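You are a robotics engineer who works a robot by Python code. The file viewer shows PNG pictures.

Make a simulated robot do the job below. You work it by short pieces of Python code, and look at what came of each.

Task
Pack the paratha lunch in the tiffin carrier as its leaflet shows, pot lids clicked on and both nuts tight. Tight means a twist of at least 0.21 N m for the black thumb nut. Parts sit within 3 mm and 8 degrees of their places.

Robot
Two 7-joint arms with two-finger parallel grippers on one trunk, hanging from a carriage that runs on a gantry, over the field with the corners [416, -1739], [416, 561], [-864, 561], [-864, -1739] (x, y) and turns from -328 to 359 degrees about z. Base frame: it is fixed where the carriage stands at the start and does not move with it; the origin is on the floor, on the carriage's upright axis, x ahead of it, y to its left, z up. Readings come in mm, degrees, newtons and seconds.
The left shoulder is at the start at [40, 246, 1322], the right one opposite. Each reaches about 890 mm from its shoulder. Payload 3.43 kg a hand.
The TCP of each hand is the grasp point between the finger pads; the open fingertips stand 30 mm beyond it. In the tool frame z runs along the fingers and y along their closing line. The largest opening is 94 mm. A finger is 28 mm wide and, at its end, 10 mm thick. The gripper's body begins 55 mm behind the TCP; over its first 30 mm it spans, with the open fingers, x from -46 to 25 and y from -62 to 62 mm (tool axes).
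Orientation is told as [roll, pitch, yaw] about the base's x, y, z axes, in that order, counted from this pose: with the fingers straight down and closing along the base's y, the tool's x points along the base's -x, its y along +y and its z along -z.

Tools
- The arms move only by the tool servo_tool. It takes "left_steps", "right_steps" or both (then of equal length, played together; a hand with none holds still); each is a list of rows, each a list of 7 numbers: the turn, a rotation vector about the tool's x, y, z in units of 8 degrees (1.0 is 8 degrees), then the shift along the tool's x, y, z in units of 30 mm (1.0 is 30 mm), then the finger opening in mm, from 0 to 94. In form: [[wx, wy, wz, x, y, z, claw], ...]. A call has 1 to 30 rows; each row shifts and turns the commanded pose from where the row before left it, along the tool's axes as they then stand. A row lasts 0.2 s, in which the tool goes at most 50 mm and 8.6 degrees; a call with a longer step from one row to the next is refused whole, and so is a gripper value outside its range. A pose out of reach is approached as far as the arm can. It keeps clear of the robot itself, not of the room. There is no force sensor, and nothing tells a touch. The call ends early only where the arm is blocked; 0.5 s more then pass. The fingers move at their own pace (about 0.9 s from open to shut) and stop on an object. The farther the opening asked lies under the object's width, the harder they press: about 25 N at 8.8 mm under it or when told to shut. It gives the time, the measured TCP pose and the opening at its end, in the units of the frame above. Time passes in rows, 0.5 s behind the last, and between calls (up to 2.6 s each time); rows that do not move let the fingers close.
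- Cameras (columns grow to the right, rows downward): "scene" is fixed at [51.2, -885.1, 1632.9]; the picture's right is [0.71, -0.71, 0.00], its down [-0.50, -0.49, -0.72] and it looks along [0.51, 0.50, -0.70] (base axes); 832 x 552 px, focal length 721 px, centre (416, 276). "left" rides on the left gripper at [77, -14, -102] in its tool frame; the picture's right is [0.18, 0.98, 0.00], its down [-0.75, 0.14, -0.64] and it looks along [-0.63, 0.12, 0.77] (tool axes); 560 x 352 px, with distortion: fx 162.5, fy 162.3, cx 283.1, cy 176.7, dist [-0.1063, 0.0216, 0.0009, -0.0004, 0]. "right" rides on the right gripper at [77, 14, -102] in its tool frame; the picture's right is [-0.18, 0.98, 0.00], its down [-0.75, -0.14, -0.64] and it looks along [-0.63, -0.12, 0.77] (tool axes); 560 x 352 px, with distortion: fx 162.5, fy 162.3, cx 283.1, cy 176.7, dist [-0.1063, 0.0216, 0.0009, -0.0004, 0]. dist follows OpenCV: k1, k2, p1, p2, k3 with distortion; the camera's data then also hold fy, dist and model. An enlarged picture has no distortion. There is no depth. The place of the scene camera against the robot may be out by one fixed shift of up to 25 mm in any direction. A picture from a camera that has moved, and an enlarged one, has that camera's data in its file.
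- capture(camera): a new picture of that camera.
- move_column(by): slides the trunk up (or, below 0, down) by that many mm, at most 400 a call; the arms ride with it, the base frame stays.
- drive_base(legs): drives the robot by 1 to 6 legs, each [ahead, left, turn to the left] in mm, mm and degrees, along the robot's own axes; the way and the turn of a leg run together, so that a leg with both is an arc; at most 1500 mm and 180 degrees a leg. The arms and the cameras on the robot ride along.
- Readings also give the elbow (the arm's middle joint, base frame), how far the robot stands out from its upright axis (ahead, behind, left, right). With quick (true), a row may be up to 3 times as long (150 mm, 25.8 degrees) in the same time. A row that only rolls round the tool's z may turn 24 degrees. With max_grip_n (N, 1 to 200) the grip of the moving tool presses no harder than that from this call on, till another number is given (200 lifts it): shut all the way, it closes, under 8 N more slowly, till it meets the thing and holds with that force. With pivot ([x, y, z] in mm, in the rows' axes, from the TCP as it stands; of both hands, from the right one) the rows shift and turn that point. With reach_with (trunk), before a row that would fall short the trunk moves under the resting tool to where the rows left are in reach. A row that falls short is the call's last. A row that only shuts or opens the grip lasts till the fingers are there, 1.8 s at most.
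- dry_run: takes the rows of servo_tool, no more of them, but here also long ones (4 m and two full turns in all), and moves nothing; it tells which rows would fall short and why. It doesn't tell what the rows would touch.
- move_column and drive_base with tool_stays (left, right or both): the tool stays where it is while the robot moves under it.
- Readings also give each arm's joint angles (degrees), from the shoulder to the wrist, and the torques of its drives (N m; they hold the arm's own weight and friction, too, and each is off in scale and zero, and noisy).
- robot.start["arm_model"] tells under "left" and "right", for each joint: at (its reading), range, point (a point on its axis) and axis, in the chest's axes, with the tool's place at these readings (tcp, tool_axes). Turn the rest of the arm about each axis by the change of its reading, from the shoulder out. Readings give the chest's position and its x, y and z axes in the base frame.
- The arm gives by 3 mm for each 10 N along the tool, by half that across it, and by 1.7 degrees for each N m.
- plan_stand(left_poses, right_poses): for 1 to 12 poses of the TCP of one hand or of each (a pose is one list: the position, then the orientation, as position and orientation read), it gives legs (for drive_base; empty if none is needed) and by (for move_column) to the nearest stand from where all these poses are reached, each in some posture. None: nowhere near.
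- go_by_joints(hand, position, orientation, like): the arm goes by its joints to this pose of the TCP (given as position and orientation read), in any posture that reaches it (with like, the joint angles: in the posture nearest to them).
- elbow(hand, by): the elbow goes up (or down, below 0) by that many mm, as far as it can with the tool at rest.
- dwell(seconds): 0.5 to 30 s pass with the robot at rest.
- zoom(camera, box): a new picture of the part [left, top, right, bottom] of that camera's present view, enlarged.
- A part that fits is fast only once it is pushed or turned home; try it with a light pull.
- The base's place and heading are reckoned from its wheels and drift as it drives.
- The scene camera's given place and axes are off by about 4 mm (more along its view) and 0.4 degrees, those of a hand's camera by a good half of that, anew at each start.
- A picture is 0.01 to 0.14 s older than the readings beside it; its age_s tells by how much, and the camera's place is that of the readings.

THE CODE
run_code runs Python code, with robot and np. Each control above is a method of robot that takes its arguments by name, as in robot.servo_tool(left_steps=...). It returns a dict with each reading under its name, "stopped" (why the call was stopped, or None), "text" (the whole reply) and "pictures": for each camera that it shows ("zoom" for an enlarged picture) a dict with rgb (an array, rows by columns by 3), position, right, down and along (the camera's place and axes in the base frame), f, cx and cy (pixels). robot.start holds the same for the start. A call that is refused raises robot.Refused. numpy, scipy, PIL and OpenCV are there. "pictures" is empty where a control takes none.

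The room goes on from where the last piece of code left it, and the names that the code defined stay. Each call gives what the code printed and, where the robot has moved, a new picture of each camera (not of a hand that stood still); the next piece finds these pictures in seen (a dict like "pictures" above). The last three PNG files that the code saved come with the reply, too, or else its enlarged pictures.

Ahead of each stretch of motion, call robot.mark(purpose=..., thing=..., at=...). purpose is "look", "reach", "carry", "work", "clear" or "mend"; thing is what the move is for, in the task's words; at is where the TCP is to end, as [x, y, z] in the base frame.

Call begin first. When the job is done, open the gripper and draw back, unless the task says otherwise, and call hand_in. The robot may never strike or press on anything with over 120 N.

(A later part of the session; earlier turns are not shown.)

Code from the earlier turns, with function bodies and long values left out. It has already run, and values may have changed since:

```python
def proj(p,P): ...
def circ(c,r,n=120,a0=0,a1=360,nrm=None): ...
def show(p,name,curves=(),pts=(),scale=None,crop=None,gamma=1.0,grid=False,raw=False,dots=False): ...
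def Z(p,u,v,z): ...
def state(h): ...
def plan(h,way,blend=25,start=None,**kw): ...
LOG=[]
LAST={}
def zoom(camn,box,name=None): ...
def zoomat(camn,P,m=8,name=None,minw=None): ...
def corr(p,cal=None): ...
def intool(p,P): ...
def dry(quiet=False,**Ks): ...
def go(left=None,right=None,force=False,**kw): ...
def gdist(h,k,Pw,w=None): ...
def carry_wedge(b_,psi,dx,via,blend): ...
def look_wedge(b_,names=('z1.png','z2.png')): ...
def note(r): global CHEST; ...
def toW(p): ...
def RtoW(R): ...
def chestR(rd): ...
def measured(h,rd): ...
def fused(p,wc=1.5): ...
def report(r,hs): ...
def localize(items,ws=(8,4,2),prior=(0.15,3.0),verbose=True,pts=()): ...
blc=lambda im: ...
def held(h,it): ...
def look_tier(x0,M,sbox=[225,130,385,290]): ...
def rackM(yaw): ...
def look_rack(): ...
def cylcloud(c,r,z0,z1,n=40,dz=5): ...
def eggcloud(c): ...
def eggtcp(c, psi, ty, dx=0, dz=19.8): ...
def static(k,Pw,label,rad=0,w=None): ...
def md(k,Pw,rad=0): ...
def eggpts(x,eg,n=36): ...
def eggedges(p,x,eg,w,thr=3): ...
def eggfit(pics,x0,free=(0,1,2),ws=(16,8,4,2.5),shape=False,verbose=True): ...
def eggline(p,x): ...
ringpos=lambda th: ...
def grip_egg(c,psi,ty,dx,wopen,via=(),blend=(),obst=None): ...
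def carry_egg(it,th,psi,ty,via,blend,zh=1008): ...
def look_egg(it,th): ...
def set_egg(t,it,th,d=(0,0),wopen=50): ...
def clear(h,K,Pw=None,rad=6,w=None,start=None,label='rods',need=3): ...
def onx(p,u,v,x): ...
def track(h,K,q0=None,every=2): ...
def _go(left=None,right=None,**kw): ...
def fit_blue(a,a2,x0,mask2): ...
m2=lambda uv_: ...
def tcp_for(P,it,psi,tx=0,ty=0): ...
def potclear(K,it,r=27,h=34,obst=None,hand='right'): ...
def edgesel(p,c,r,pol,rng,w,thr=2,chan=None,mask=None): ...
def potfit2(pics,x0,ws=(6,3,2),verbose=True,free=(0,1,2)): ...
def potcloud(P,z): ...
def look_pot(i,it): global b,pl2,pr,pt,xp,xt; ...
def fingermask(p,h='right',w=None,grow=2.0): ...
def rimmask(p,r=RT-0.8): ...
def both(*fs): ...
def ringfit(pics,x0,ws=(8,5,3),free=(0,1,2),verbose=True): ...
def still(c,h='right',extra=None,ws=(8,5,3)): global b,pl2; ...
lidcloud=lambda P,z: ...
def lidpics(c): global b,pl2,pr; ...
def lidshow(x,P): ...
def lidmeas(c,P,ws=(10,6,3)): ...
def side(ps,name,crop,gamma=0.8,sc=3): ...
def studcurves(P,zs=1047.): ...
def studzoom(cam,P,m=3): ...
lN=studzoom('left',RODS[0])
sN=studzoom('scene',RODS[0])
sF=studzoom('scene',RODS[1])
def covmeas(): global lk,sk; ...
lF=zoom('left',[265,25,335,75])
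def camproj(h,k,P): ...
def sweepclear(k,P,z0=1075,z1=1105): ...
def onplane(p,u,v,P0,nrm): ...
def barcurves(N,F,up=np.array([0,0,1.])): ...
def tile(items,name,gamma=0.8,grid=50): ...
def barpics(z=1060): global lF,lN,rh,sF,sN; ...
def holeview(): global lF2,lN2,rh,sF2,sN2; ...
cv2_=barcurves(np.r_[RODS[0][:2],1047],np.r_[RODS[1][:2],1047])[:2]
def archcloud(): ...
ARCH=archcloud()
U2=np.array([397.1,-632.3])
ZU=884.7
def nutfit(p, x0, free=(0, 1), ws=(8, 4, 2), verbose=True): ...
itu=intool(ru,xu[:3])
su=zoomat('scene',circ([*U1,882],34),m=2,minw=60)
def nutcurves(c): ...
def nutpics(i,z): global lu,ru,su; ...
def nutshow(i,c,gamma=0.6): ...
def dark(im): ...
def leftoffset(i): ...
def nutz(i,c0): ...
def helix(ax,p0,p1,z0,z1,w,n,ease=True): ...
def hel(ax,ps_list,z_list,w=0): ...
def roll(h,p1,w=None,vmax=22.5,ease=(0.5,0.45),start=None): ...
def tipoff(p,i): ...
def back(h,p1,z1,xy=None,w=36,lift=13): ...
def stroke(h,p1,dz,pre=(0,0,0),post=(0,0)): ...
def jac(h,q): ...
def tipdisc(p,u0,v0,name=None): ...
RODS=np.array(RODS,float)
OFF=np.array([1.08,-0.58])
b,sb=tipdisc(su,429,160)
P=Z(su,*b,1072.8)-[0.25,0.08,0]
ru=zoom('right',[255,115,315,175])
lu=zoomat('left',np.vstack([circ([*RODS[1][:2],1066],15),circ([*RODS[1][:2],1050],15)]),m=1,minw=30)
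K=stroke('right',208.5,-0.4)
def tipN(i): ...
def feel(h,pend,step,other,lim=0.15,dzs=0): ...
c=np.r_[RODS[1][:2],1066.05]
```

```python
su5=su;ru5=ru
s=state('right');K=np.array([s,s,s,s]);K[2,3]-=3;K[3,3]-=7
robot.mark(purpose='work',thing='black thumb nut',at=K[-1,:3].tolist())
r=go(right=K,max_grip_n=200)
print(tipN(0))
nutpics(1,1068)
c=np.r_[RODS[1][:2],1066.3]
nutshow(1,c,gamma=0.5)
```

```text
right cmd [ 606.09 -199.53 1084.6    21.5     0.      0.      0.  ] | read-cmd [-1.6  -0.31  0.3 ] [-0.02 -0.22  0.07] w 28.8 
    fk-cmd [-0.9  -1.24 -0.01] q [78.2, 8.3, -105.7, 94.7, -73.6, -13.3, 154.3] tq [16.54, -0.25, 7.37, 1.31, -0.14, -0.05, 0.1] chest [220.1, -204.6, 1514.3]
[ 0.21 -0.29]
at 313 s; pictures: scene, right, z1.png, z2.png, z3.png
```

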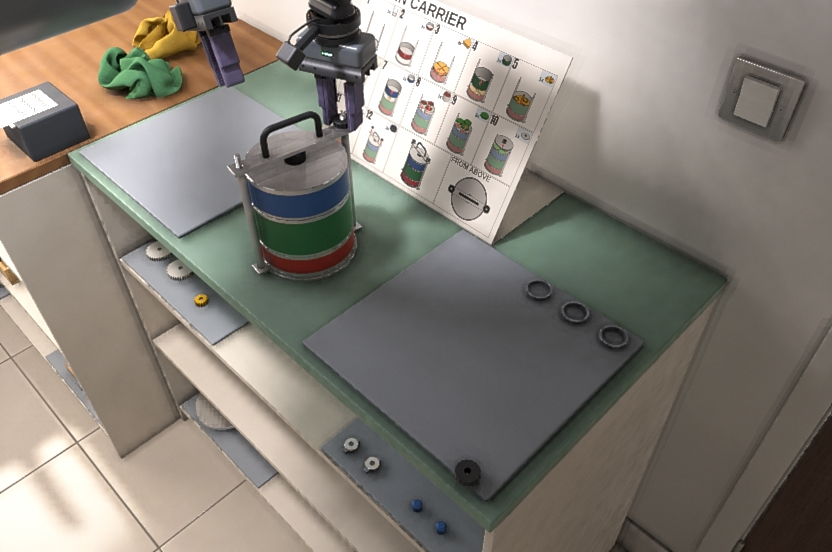

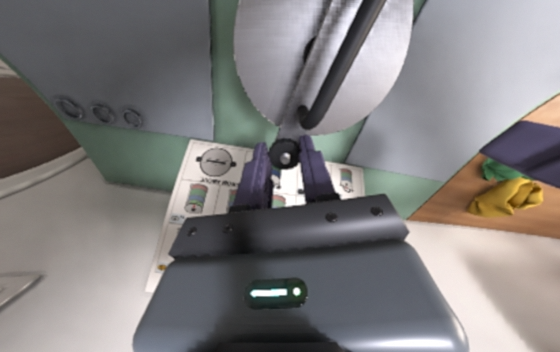

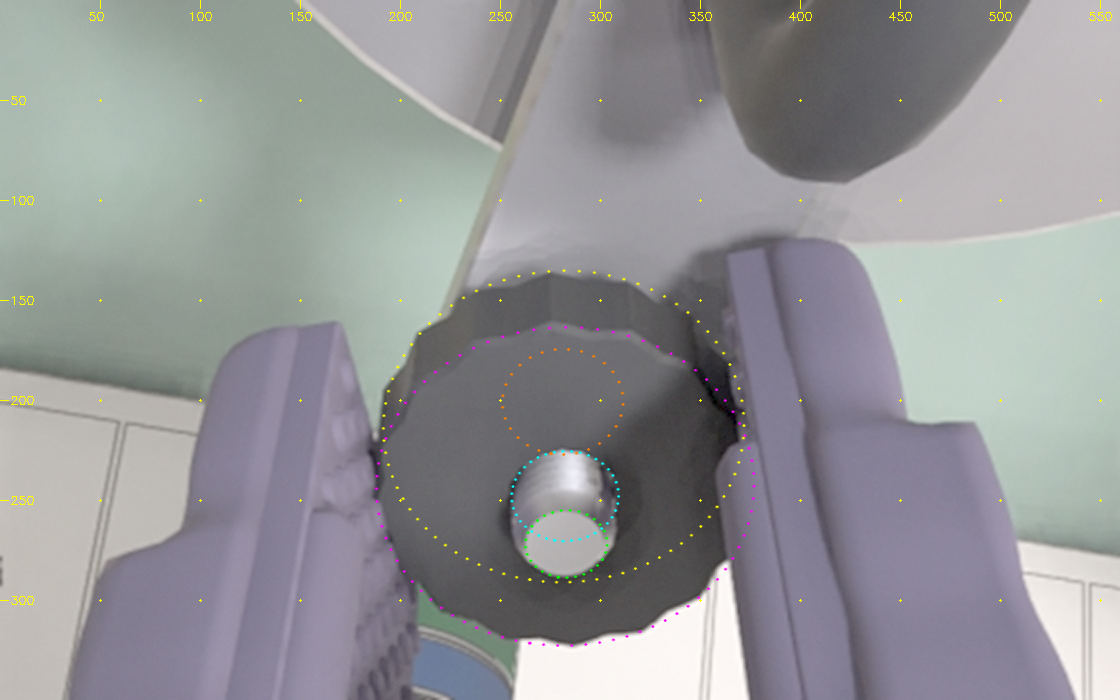

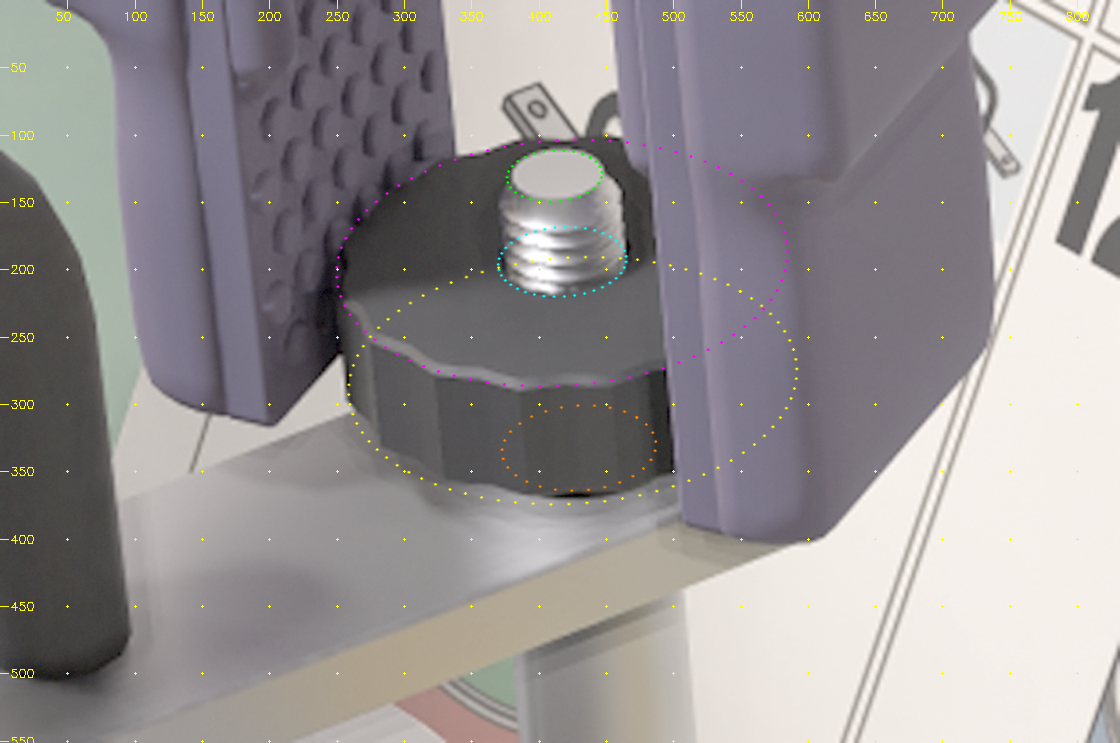

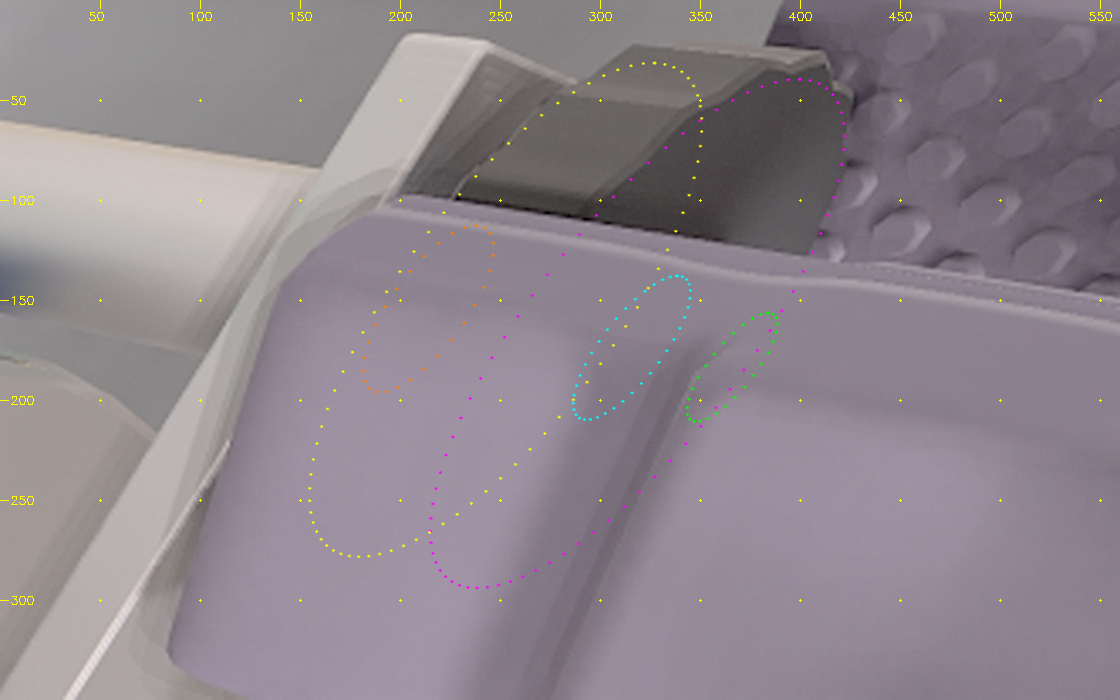

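```python
su6=su;ru6=ru
s=state('right');a=s.copy();a[6]=34;b=a.copy();b[3]=33;c_=b.copy();c_[6]=0;d=c_.copy();d[3]=28;e=c_.copy();e[3]=17
K=np.array([a,b,c_,c_,d,e])
robot.mark(purpose='work',thing='black thumb nut',at=K[-1,:3].tolist())
r=go(right=K)
print(tipN(0))
nutpics(1,1068)
c=np.r_[RODS[1][:2],1066.3]
nutshow(1,c,gamma=0.5)
```

```text
right cmd [ 606.09 -199.53 1084.6    17.      0.      0.      0.  ] | read-cmd [-1.1  -0.41  1.2 ] [ 0.06 -0.19  0.17] w 28.4 
    fk-cmd [-0.26 -0.25 -0.18] q [77.8, 8.3, -105.2, 94.3, -74.0, -13.5, 158.5] tq [16.76, -1.24, 7.58, 0.89, -0.14, 0.01, 0.25] chest [219.8, -204.1, 1514.4]
[ 0.21 -0.28]
at 316 s; pictures: scene, right, z1.png, z2.png, z3.png
```

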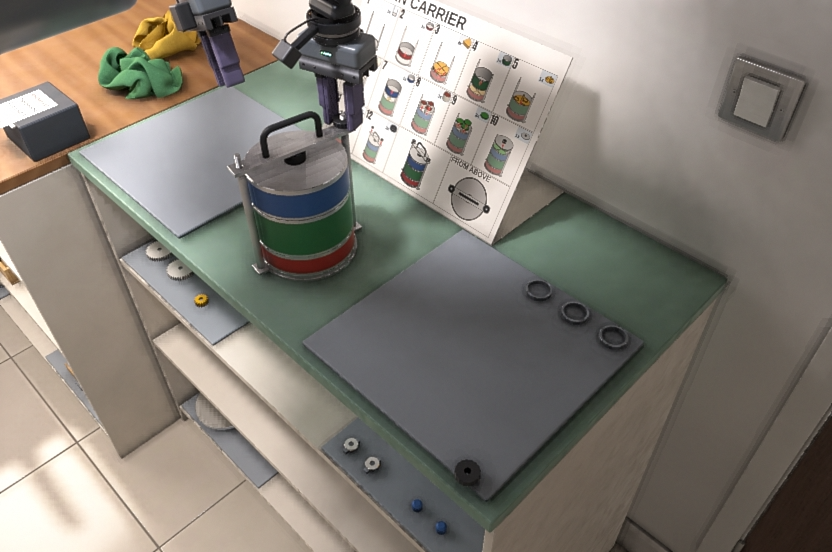

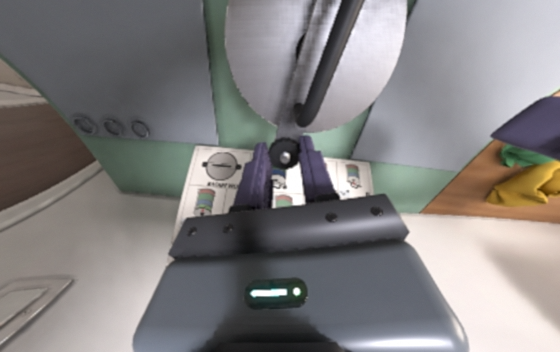

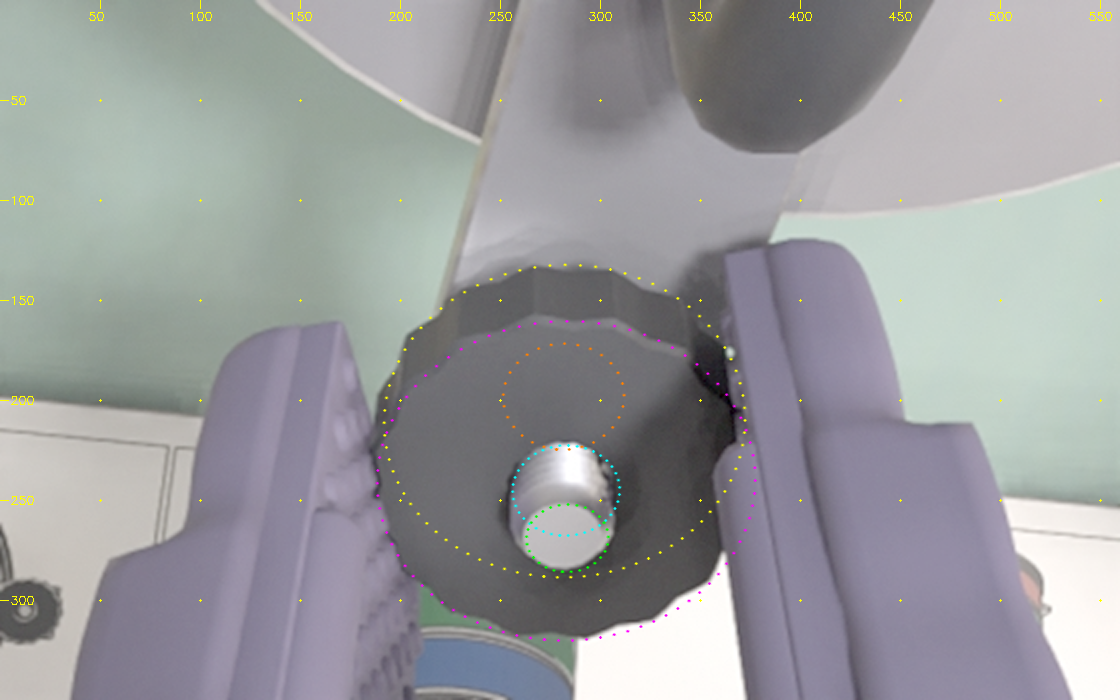

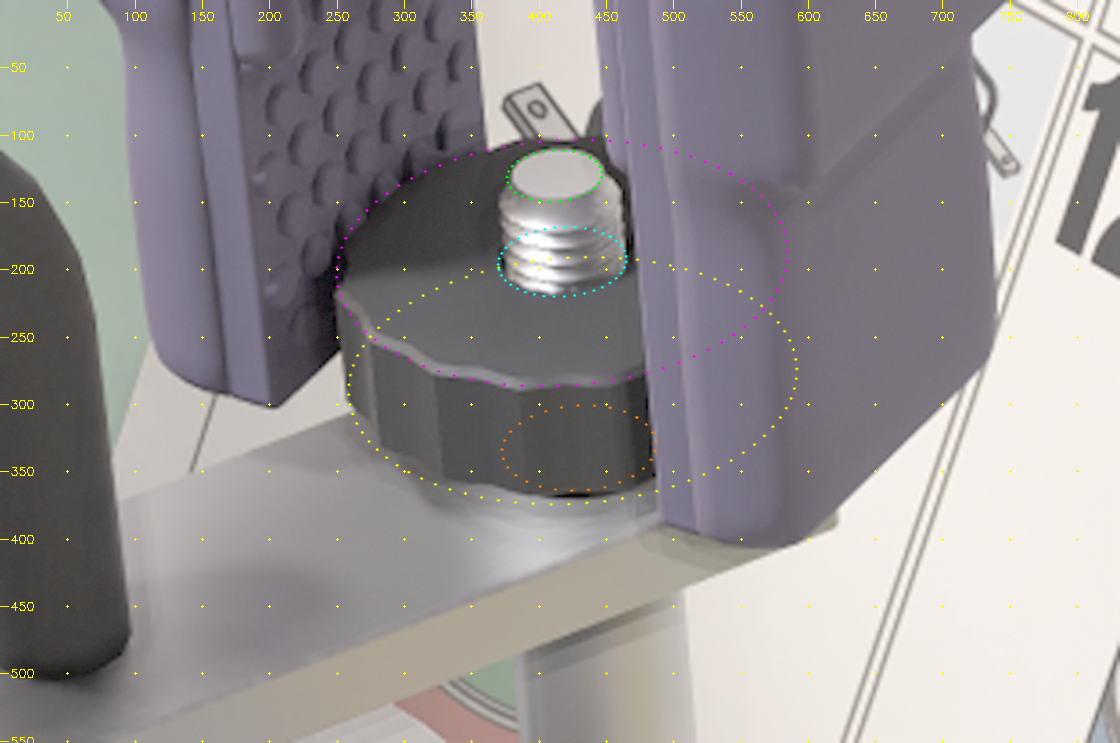

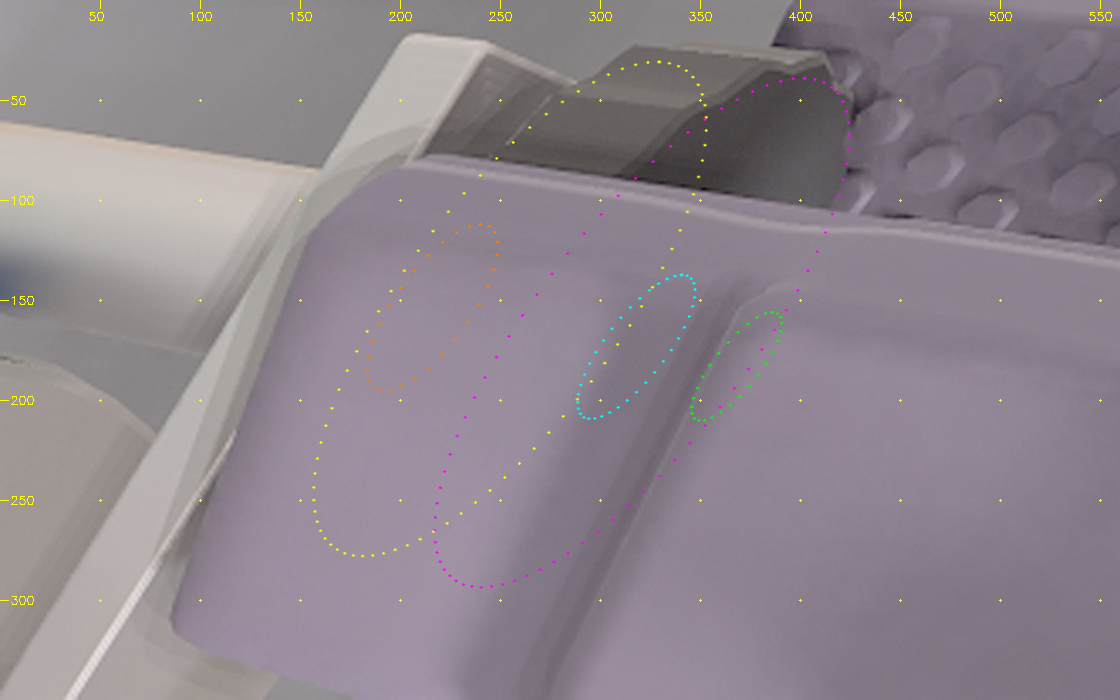

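```python
for i in range(3):
    r=robot.dwell(seconds=0.5);note(r);print(LAST['right_joint torques'],LAST['right_width'],LAST['right_joint angles'][-1],r['text'][:60])
```

```text
[17.24, -1.21, 7.39, 0.86, -0.15, -0.05, 0.15] 28.4 158.6 time_s: 316.3
left_position: [544.3, -8.0, 1100.0]
left_orie
[16.77, -0.92, 7.35, 1.48, -0.04, 0.29, -0.07] 28.4 158.6 time_s: 316.8
left_position: [544.3, -8.0, 1099.9]
left_orie
[17.51, -2.06, 6.47, 0.82, -0.34, 0.06, 0.16] 28.4 158.6 time_s: 317.3
left_position: [544.3, -8.0, 1100.0]
left_orie
at 317 s; pictures: scene
```

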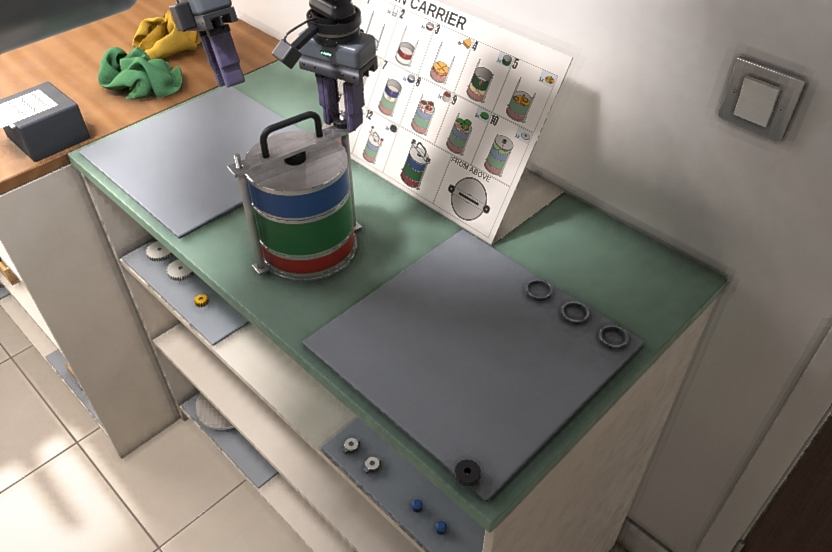

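```python
def wrench(h,i,j):
    rd=LOG[i][0];J=jac(h,rd[h+'_joint angles']);dt=np.array(rd[h+'_joint torques'])-np.array(LOG[j][0][h+'_joint torques'])
    Wt=np.diag([1,1,1,1,3,3,3.]);return np.linalg.lstsq(Wt@J[:3].T,Wt@dt,rcond=None)[0]
for i,j in ((71,70),(72,70),(73,70),(82,81),(83,81),(84,81),(92,91),(93,91),(94,91),(108,107),(109,107),(110,107),(112,107)):
    rd,st=LOG[i];pr=measured('right',rd)
    print(i,'cmd z %.1f read %.1f fk %.1f'%(st['right'][2],pr[0][2],pr[2][2]),'w',rd['right_width'],'F',wrench('right',i,j))
for ps in range(15,125,7):
    for w,z in ((29,1084.6),(34,1084.6),(34,1090)):
        k=np.r_[RODS[1,:2],z,ps,0,0,0];g=gdist('right',k,ARCH+[0,-2.4,0],w);print(ps,w,z,min((round(float(d.min()-5),1),n) for n,d in g.items()),end=' | ')
    print()
```

```text
71 cmd z 1034.2 read 1036.9 fk 1033.1 w 59.2 F [ 0.37 -0.16 -1.48]
72 cmd z 1027.7 read 1034.2 fk 1031.8 w 59.1 F [  4.2    2.85 -14.69]
73 cmd z 1044.2 read 1045.3 fk 1042.6 w 59.3 F [-0.1  -0.54  3.14]
82 cmd z 1034.0 read 1036.4 fk 1034.9 w 58.9 F [ 0.6  -0.68 -2.51]
83 cmd z 1027.2 read 1032.3 fk 1032.1 w 59.3 F [  1.55  -0.72 -14.11]
84 cmd z 1042.5 read 1042.1 fk 1042.0 w 59.1 F [ 0.48 -0.22  1.57]
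92 cmd z 1032.9 read 1034.5 fk 1034.6 w 58.7 F [-0.09 -0.22 -1.91]
93 cmd z 1026.1 read 1032.2 fk 1032.8 w 59.0 F [  0.89   0.8  -13.8 ]
94 cmd z 1041.4 read 1042.5 fk 1042.7 w 58.6 F [ 0.06 -0.63  2.6 ]
108 cmd z 1106.1 read 1113.6 fk 1113.8 w 8.9 F [  0.4    0.95 -16.57]
109 cmd z 1113.6 read 1114.0 fk 1114.5 w 8.9 F [-0.44 -0.36  1.87]
110 cmd z 1113.9 read 1113.7 fk 1114.1 w 8.9 F [-0.56  0.12  1.43]
112 cmd z 1105.2 read 1109.4 fk 1107.7 w 8.9 F [-0.26  0.7  -3.83]
15 29 1084.6 (17.0, 'tip') | 15 34 1084.6 (17.0, 'tip') | 15 34 1090 (17.0, 'tip') | 
22 29 1084.6 (14.7, 'tip') | 22 34 1084.6 (14.7, 'tip') | 22 34 1090 (14.7, 'tip') | 
29 29 1084.6 (11.9, 'tip') | 29 34 1084.6 (11.9, 'tip') | 29 34 1090 (11.9, 'tip') | 
36 29 1084.6 (9.0, 'finger') | 36 34 1084.6 (8.7, 'tip') | 36 34 1090 (8.7, 'tip') | 
43 29 1084.6 (5.4, 'finger') | 43 34 1084.6 (5.4, 'finger') | 43 34 1090 (5.8, 'tip') | 
50 29 1084.6 (2.6, 'finger') | 50 34 1084.6 (1.5, 'finger') | 50 34 1090 (3.0, 'finger') | 
57 29 1084.6 (1.7, 'finger') | 57 34 1084.6 (-0.6, 'finger') | 57 34 1090 (1.4, 'finger') | 
64 29 1084.6 (3.0, 'finger') | 64 34 1084.6 (0.6, 'finger') | 64 34 1090 (2.3, 'finger') | 
71 29 1084.6 (4.1, 'finger') | 71 34 1084.6 (1.7, 'finger') | 71 34 1090 (3.3, 'finger') | 
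78 29 1084.6 (4.5, 'finger') | 78 34 1084.6 (2.2, 'finger') | 78 34 1090 (3.8, 'finger') | 
85 29 1084.6 (4.4, 'finger') | 85 34 1084.6 (2.1, 'finger') | 85 34 1090 (3.7, 'finger') | 
92 29 1084.6 (3.8, 'finger') | 92 34 1084.6 (1.4, 'finger') | 92 34 1090 (3.0, 'finger') | 
99 29 1084.6 (2.6, 'finger') | 99 34 1084.6 (0.1, 'finger') | 99 34 1090 (1.9, 'finger') | 
106 29 1084.6 (1.7, 'finger') | 106 34 1084.6 (-0.3, 'finger') | 106 34 1090 (1.6, 'finger') | 
113 29 1084.6 (3.4, 'finger') | 113 34 1084.6 (2.8, 'finger') | 113 34 1090 (4.1, 'finger') | 
120 29 1084.6 (6.7, 'finger') | 120 34 1084.6 (6.7, 'finger') | 120 34 1090 (6.7, 'tip') |
at 317 s; pictures: none, as the robot has not moved
```

```python
su7=su
K=back('right',198,1084.2,xy=RODS[1,:2]+OFF+[0.0,0.2])
s=K[-1].copy();s[6]=0;e=s.copy();e[3]-=8;f=s.copy();f[3]-=26
K=np.vstack([K,s,e,f])
clear('right',K[:-3],ARCH+[0,-2.4,0],5,label='arch',need=2)
robot.mark(purpose='work',thing='black thumb nut',at=K[-1,:3].tolist())
r=go(right=K);d=tipN(0);print(d)
if d is not None and np.hypot(*(d-[0.2,-0.3]))<1.5:
    s=state('right');K=np.array([s,s]);K[0,3]-=22;K[1,3]-=45
    r=go(right=K);print(tipN(0))
nutpics(1,1068)
c=np.r_[RODS[1][:2],1066.3]
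nutshow(1,c,gamma=0.5)
```

```text
clearance to arch [('tip', (4.0, 4)), ('finger', (5.9, 6)), ('servo', (44.5, 12))]
right cmd [ 605.99 -199.53 1084.2   172.      0.      0.      0.  ] | read-cmd [-0.6  -0.61  1.6 ] [-0.03 -0.2   0.27] w 29.3 
    fk-cmd [0.88 0.78 1.08] q [94.6, 0.3, -126.4, 98.0, -53.5, -0.2, 13.8] tq [16.35, 0.71, 5.88, -0.69, 0.02, -0.02, 0.21] chest [220.7, -202.7, 1514.4]
[ 0.21 -0.28]
right cmd [ 605.99 -199.53 1084.2   127.      0.      0.      0.  ] | read-cmd [-1.3  -0.41  1.7 ] [ 0.    0.   -0.03] w 28.0 
    fk-cmd [-0.79  1.45  1.21] q [88.7, 3.5, -119.9, 96.4, -60.3, -4.5, 54.9] tq [17.65, 0.37, 6.49, -0.95, -0.28, 0.31, 0.27] chest [220.0, -202.7, 1519.6]
[ 0.27 -0.26]
at 323 s; pictures: scene, right, z1.png, z2.png, z3.png
```

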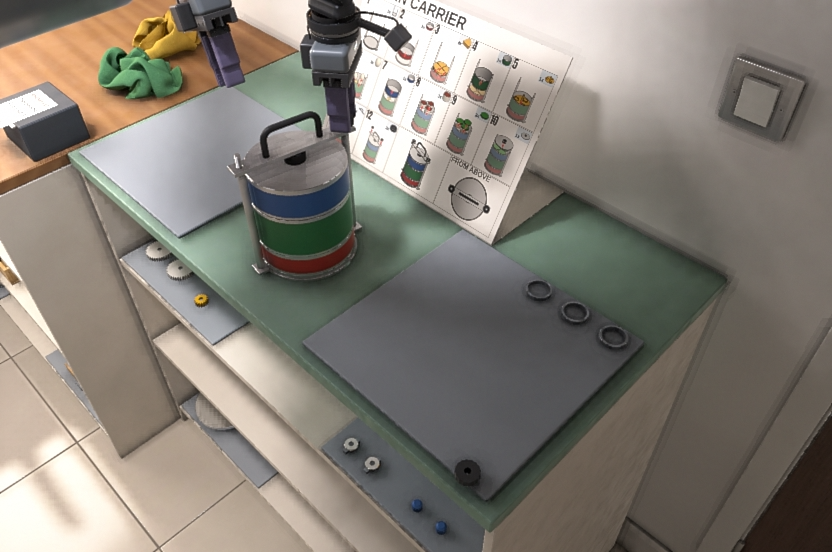

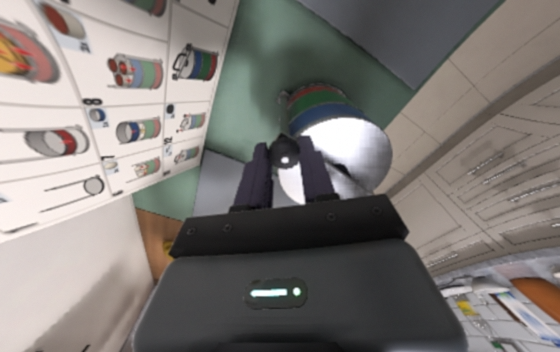

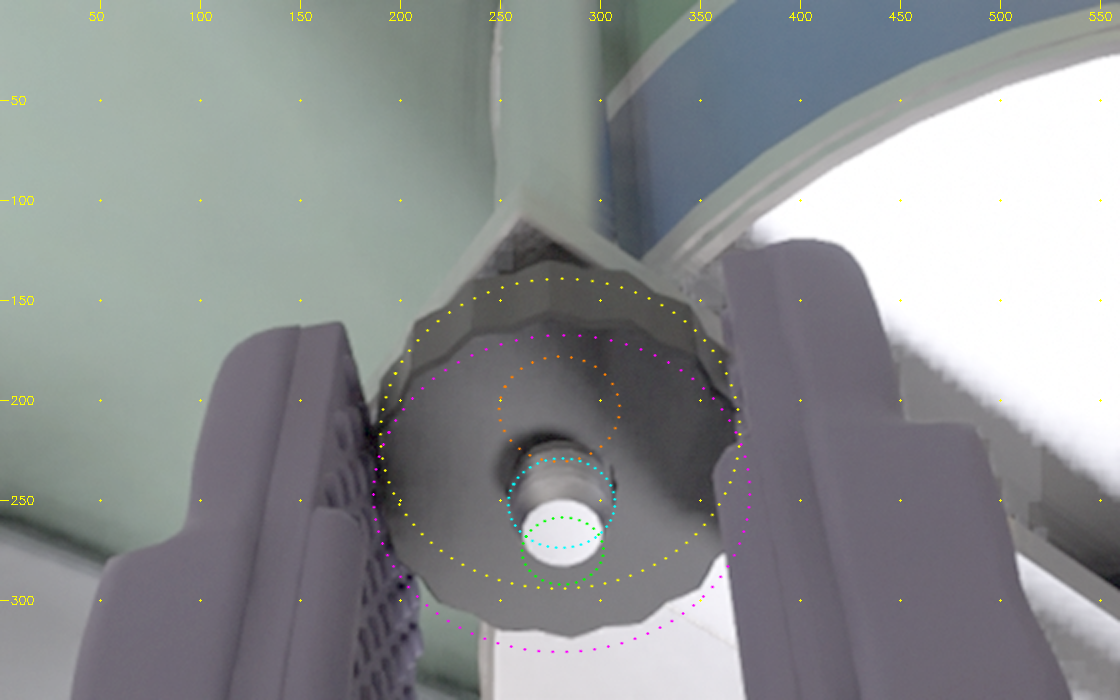

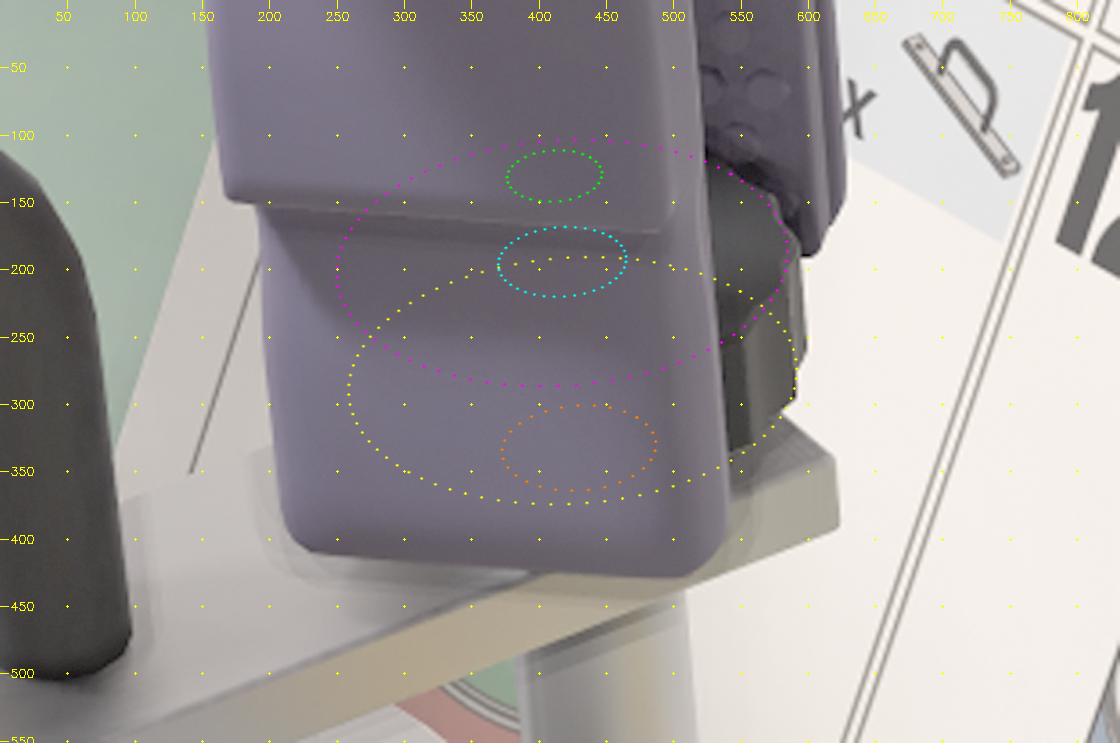

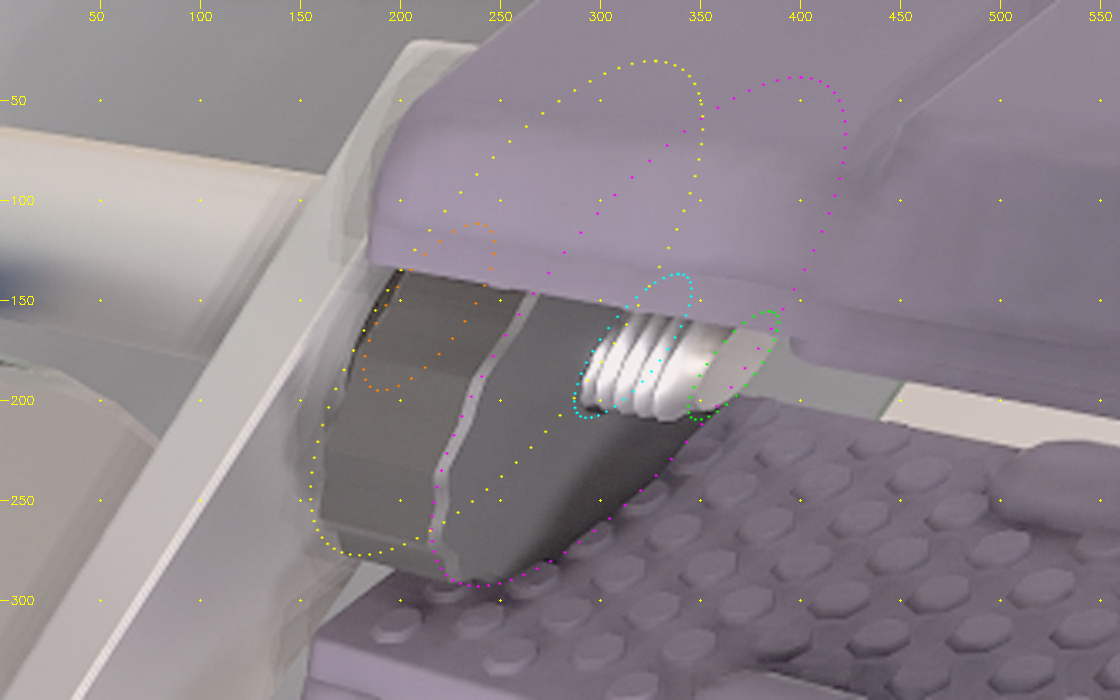

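```python
s=state('right');K=np.repeat(s[None],5,0);K[:,3]=[114,93,71.5,50,28.5]
r=go(right=K)
for i in range(2):
    r=robot.dwell(seconds=0.5);note(r);print(LAST['right_joint torques'],LAST['right_width'],LAST['right_joint angles'][-1],r['text'][:14])
print(tipN(0))
nutpics(1,1068)
c=np.r_[RODS[1][:2],1066.3]
nutshow(1,c,gamma=0.5)
```

```text
right cmd [ 605.99 -199.53 1084.2    28.5     0.      0.      0.  ] | read-cmd [-0.6  -0.41  1.8 ] [ 0.01 -0.22  0.37] w 28.6 
    fk-cmd [1.04 0.28 1.3 ] q [77.8, 8.1, -105.9, 94.0, -73.3, -13.5, 146.6] tq [16.37, -0.7, 7.11, 0.25, 0.09, -0.1, 0.34] chest [221.2, -203.5, 1519.2]
[16.16, 0.07, 7.19, 0.71, 0.18, 0.02, 0.21] 28.9 146.7 time_s: 324.9

[16.79, -1.74, 7.21, 0.89, -0.14, 0.02, 0.17] 28.9 146.7 time_s: 325.4

[ 0.28 -0.25]
at 325 s; pictures: scene, right, z1.png, z2.png, z3.png
```

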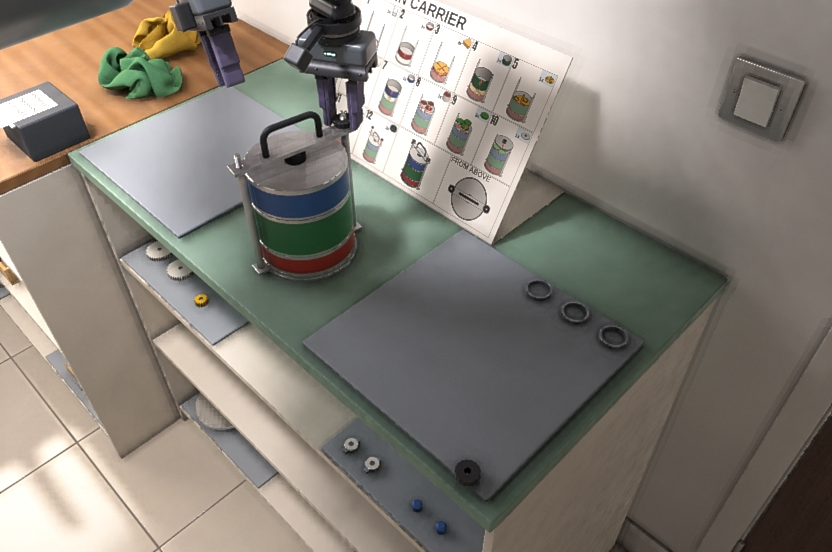

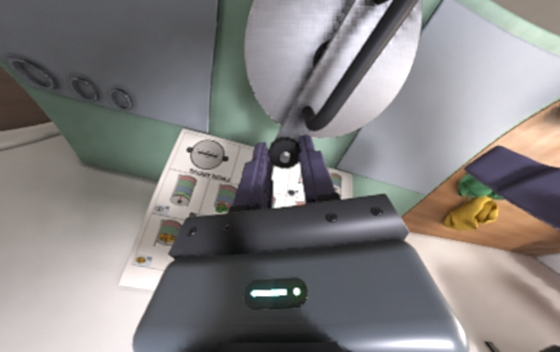

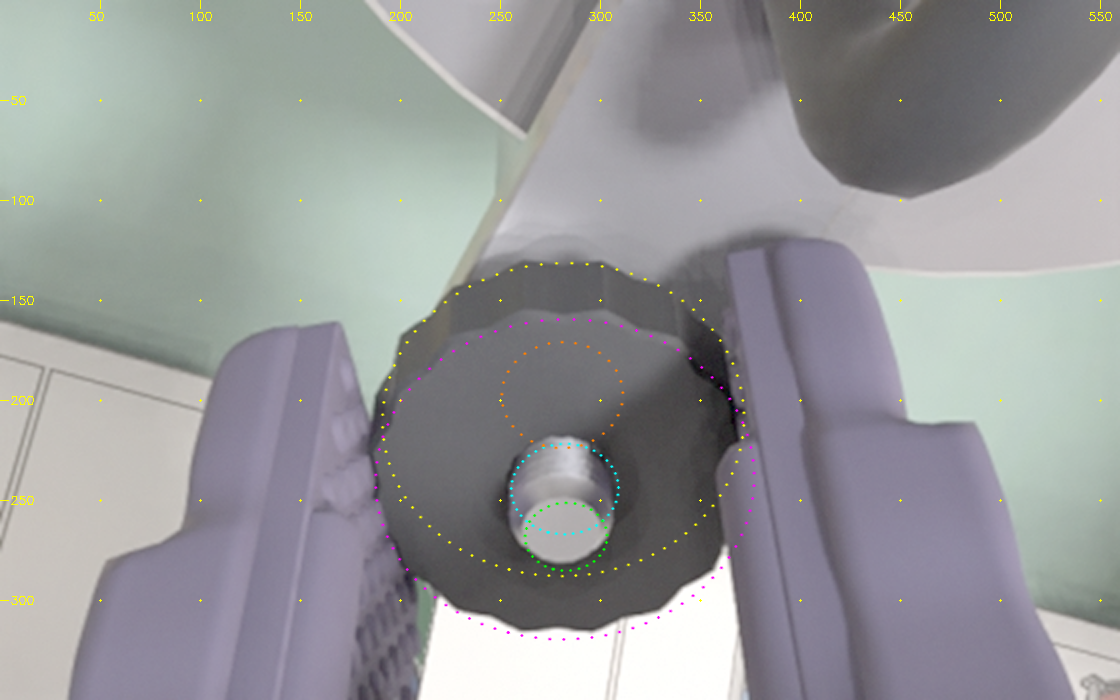

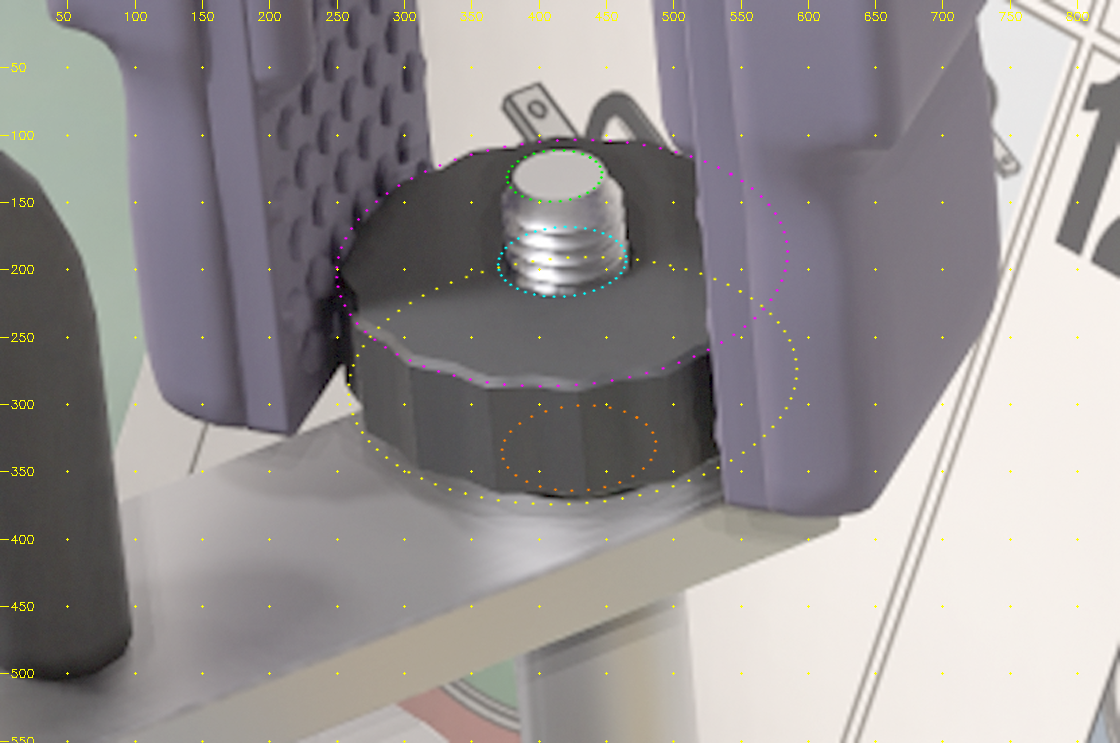

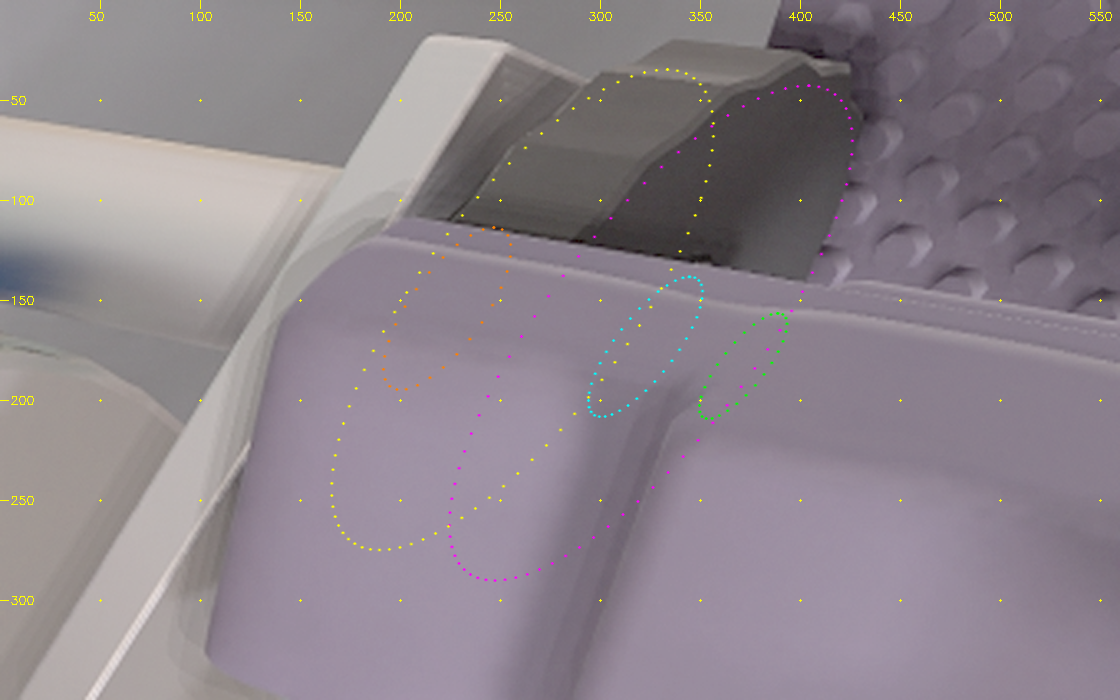

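```python
s=state('right');print(s,U2,ZU,itu)
# where nut 2 lies now
p=zoomat('scene',np.vstack([circ([*U2,ZU],22),circ([*U2,ZU-14],22)]),m=2);s2=p
show(p,'z1.png',nutcurves(np.r_[U2,ZU]),dots=True,grid=50,gamma=0.6)
for i in (113,114,115,116,117): print(i,LOG[i][1]['right'],LOG[i][0]['right_joint angles'])
a=s.copy();a[6]=36
way=[(s[0],s[1],1100,28.5,36),(s[0]-2,s[1]-8,1128,45,40),(545,-400,1105,130,44),(U2[0]+14,U2[1]+16,985,225,44),(*U2,945,234,44),(*U2,904,234,44)]
K=plan('right',way,blend=[8,25,70,30,15],start=a);K=np.vstack([a,K]);print(len(K))
track('right',K,every=3)
print(dry(right=K))
clear('right',K,ARCH+[0,-2.4,0],5,label='arch',need=2)
```

```text
[ 605.99 -199.53 1084.2    28.5     0.      0.      0.  ] [ 397.1 -632.3] 884.7 [ 0.36  0.44 16.44]
113 [ 523.31 -183.16 1107.24  171.65    0.      0.     30.  ] [87.1, 1.8, -114.2, 109.6, -67.9, -10.8, 24.4]
114 [ 411.  -575.5  904.   240.     0.     0.    44. ] [50.8, 66.9, -122.2, 107.1, -23.6, -30.2, -124.8]
115 [ 410.91 -576.45  901.4   240.      0.      0.     38.  ] [50.5, 66.9, -122.3, 106.8, -23.1, -30.1, -125.0]
116 [ 411.78 -576.14  901.4   240.      0.      0.      0.  ] [50.5, 66.7, -122.2, 106.5, -23.2, -29.9, -124.9]
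117 [ 604.58 -196.14 1106.84  246.      0.      0.      0.  ] [86.2, 6.0, -112.1, 97.7, -68.2, -6.8, -65.0]
30
[606, -200, 1084, 28] [83, 7, -113, 95, -67, -9, 150] 0 17
[604, -206, 1122, 42] [91, 7, -115, 101, -65, -4, 142] 0 19
[590, -255, 1122, 66] [93, 14, -118, 110, -63, -7, 118] 0 21
[573, -309, 1116, 90] [91, 24, -119, 117, -64, -11, 90] 0 20
[556, -364, 1109, 114] [89, 35, -119, 123, -65, -16, 60] 0 19
[533, -419, 1094, 138] [83, 47, -117, 126, -66, -22, 27] 0 18
[499, -474, 1064, 163] [69, 61, -108, 127, -65, -30, -12] 0 17
[465, -529, 1033, 187] [46, 73, -90, 125, -59, -34, -54] 0 19
[431, -584, 1003, 211] [21, 81, -73, 121, -46, -32, -96] 0 23
[398, -631, 942, 234] [15, 80, -80, 110, -29, -27, -131] 0 34
[397, -632, 904, 234] [19, 75, -86, 103, -25, -26, -134] 0 38
every row is in reach
True
clearance to arch [('tip', (6.7, 3)), ('finger', (13.1, 0)), ('slide', (46.3, 0))]
at 325 s; pictures: scene, z1.png
```

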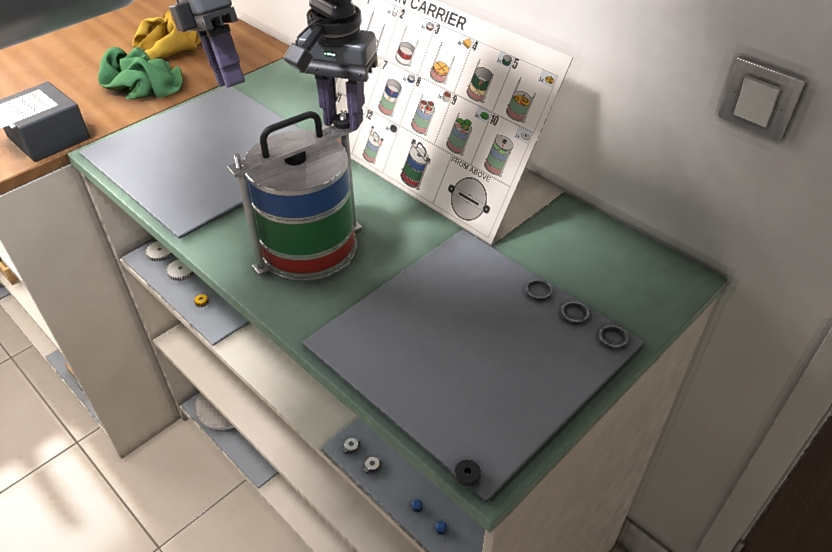

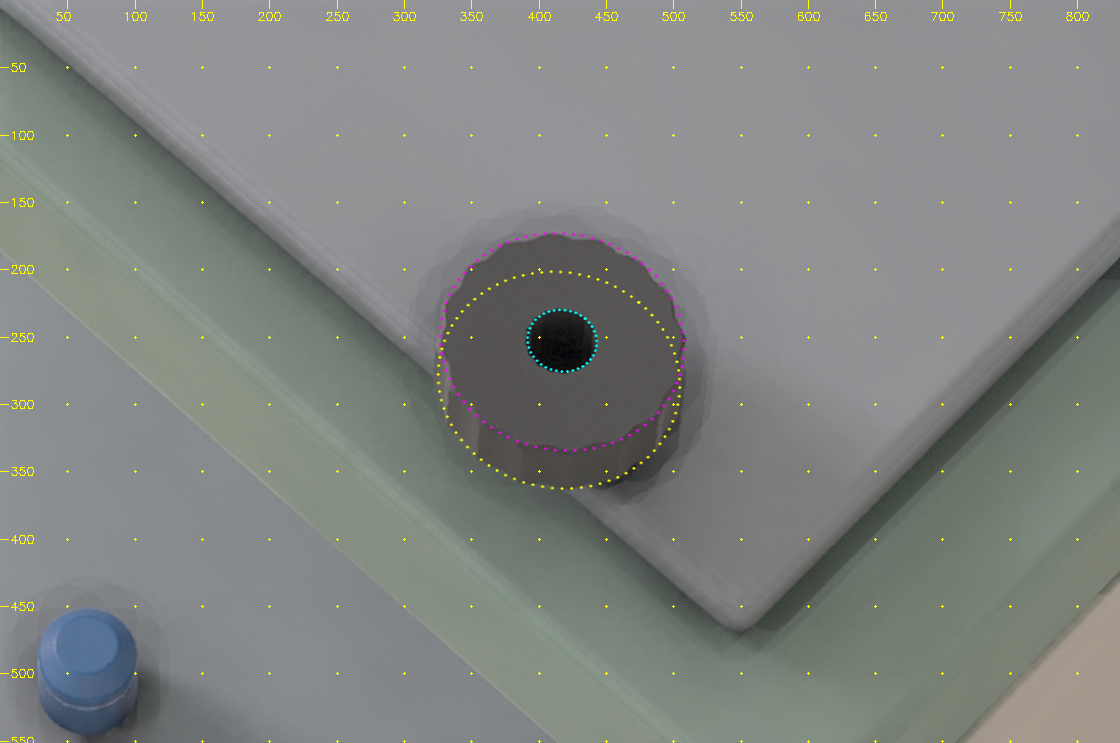

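```python
robot.mark(purpose='reach',thing='black thumb nut',at=K[-1,:3].tolist())
r=go(right=K)
ru=zoom('right',[255,125,315,175])
x=nutfit(ru,np.r_[U2,ZU]);print(x)
xx=x[0] if isinstance(x,tuple) else x
print('in tool',intool(ru,np.asarray(xx)[:3]))
show(ru,'z1.png',nutcurves(np.asarray(xx)[:3]),dots=True,grid=50,gamma=0.6)
s2=zoomat('scene',np.vstack([circ([*U2,ZU],22),circ([*U2,ZU-14],22)]),m=2)
show(s2,'z2.png',nutcurves(np.r_[U2,ZU]),dots=True,grid=50,gamma=0.6)
barpics(1052)
tile([(sN,cv2_),(sF,cv2_),(lN,cv2_),(lF,cv2_)],'z3.png')
```

```text
right cmd [ 397.1 -632.3  904.   234.     0.     0.    44. ] | read-cmd [-1.23  2.07 -1.3 ] [-0.06 -0.08 -0.23] w 43.9 
    fk-cmd [-0.21  1.11 -1.25] q [46.4, 72.5, -120.2, 103.0, -18.7, -24.5, -126.9] tq [5.83, 10.59, 1.88, 2.73, -0.09, -0.06, -0.02] chest [221.0, -204.5, 1521.0]
[ 397.28 -632.24  884.7     0.      0.  ] [(32, 0.54)]
[ 397.28 -632.24  884.7     0.      0.  ]
in tool [-0.48  1.11 18.51]
at 332 s; pictures: scene, right, z1.png, z2.png, z3.png
```

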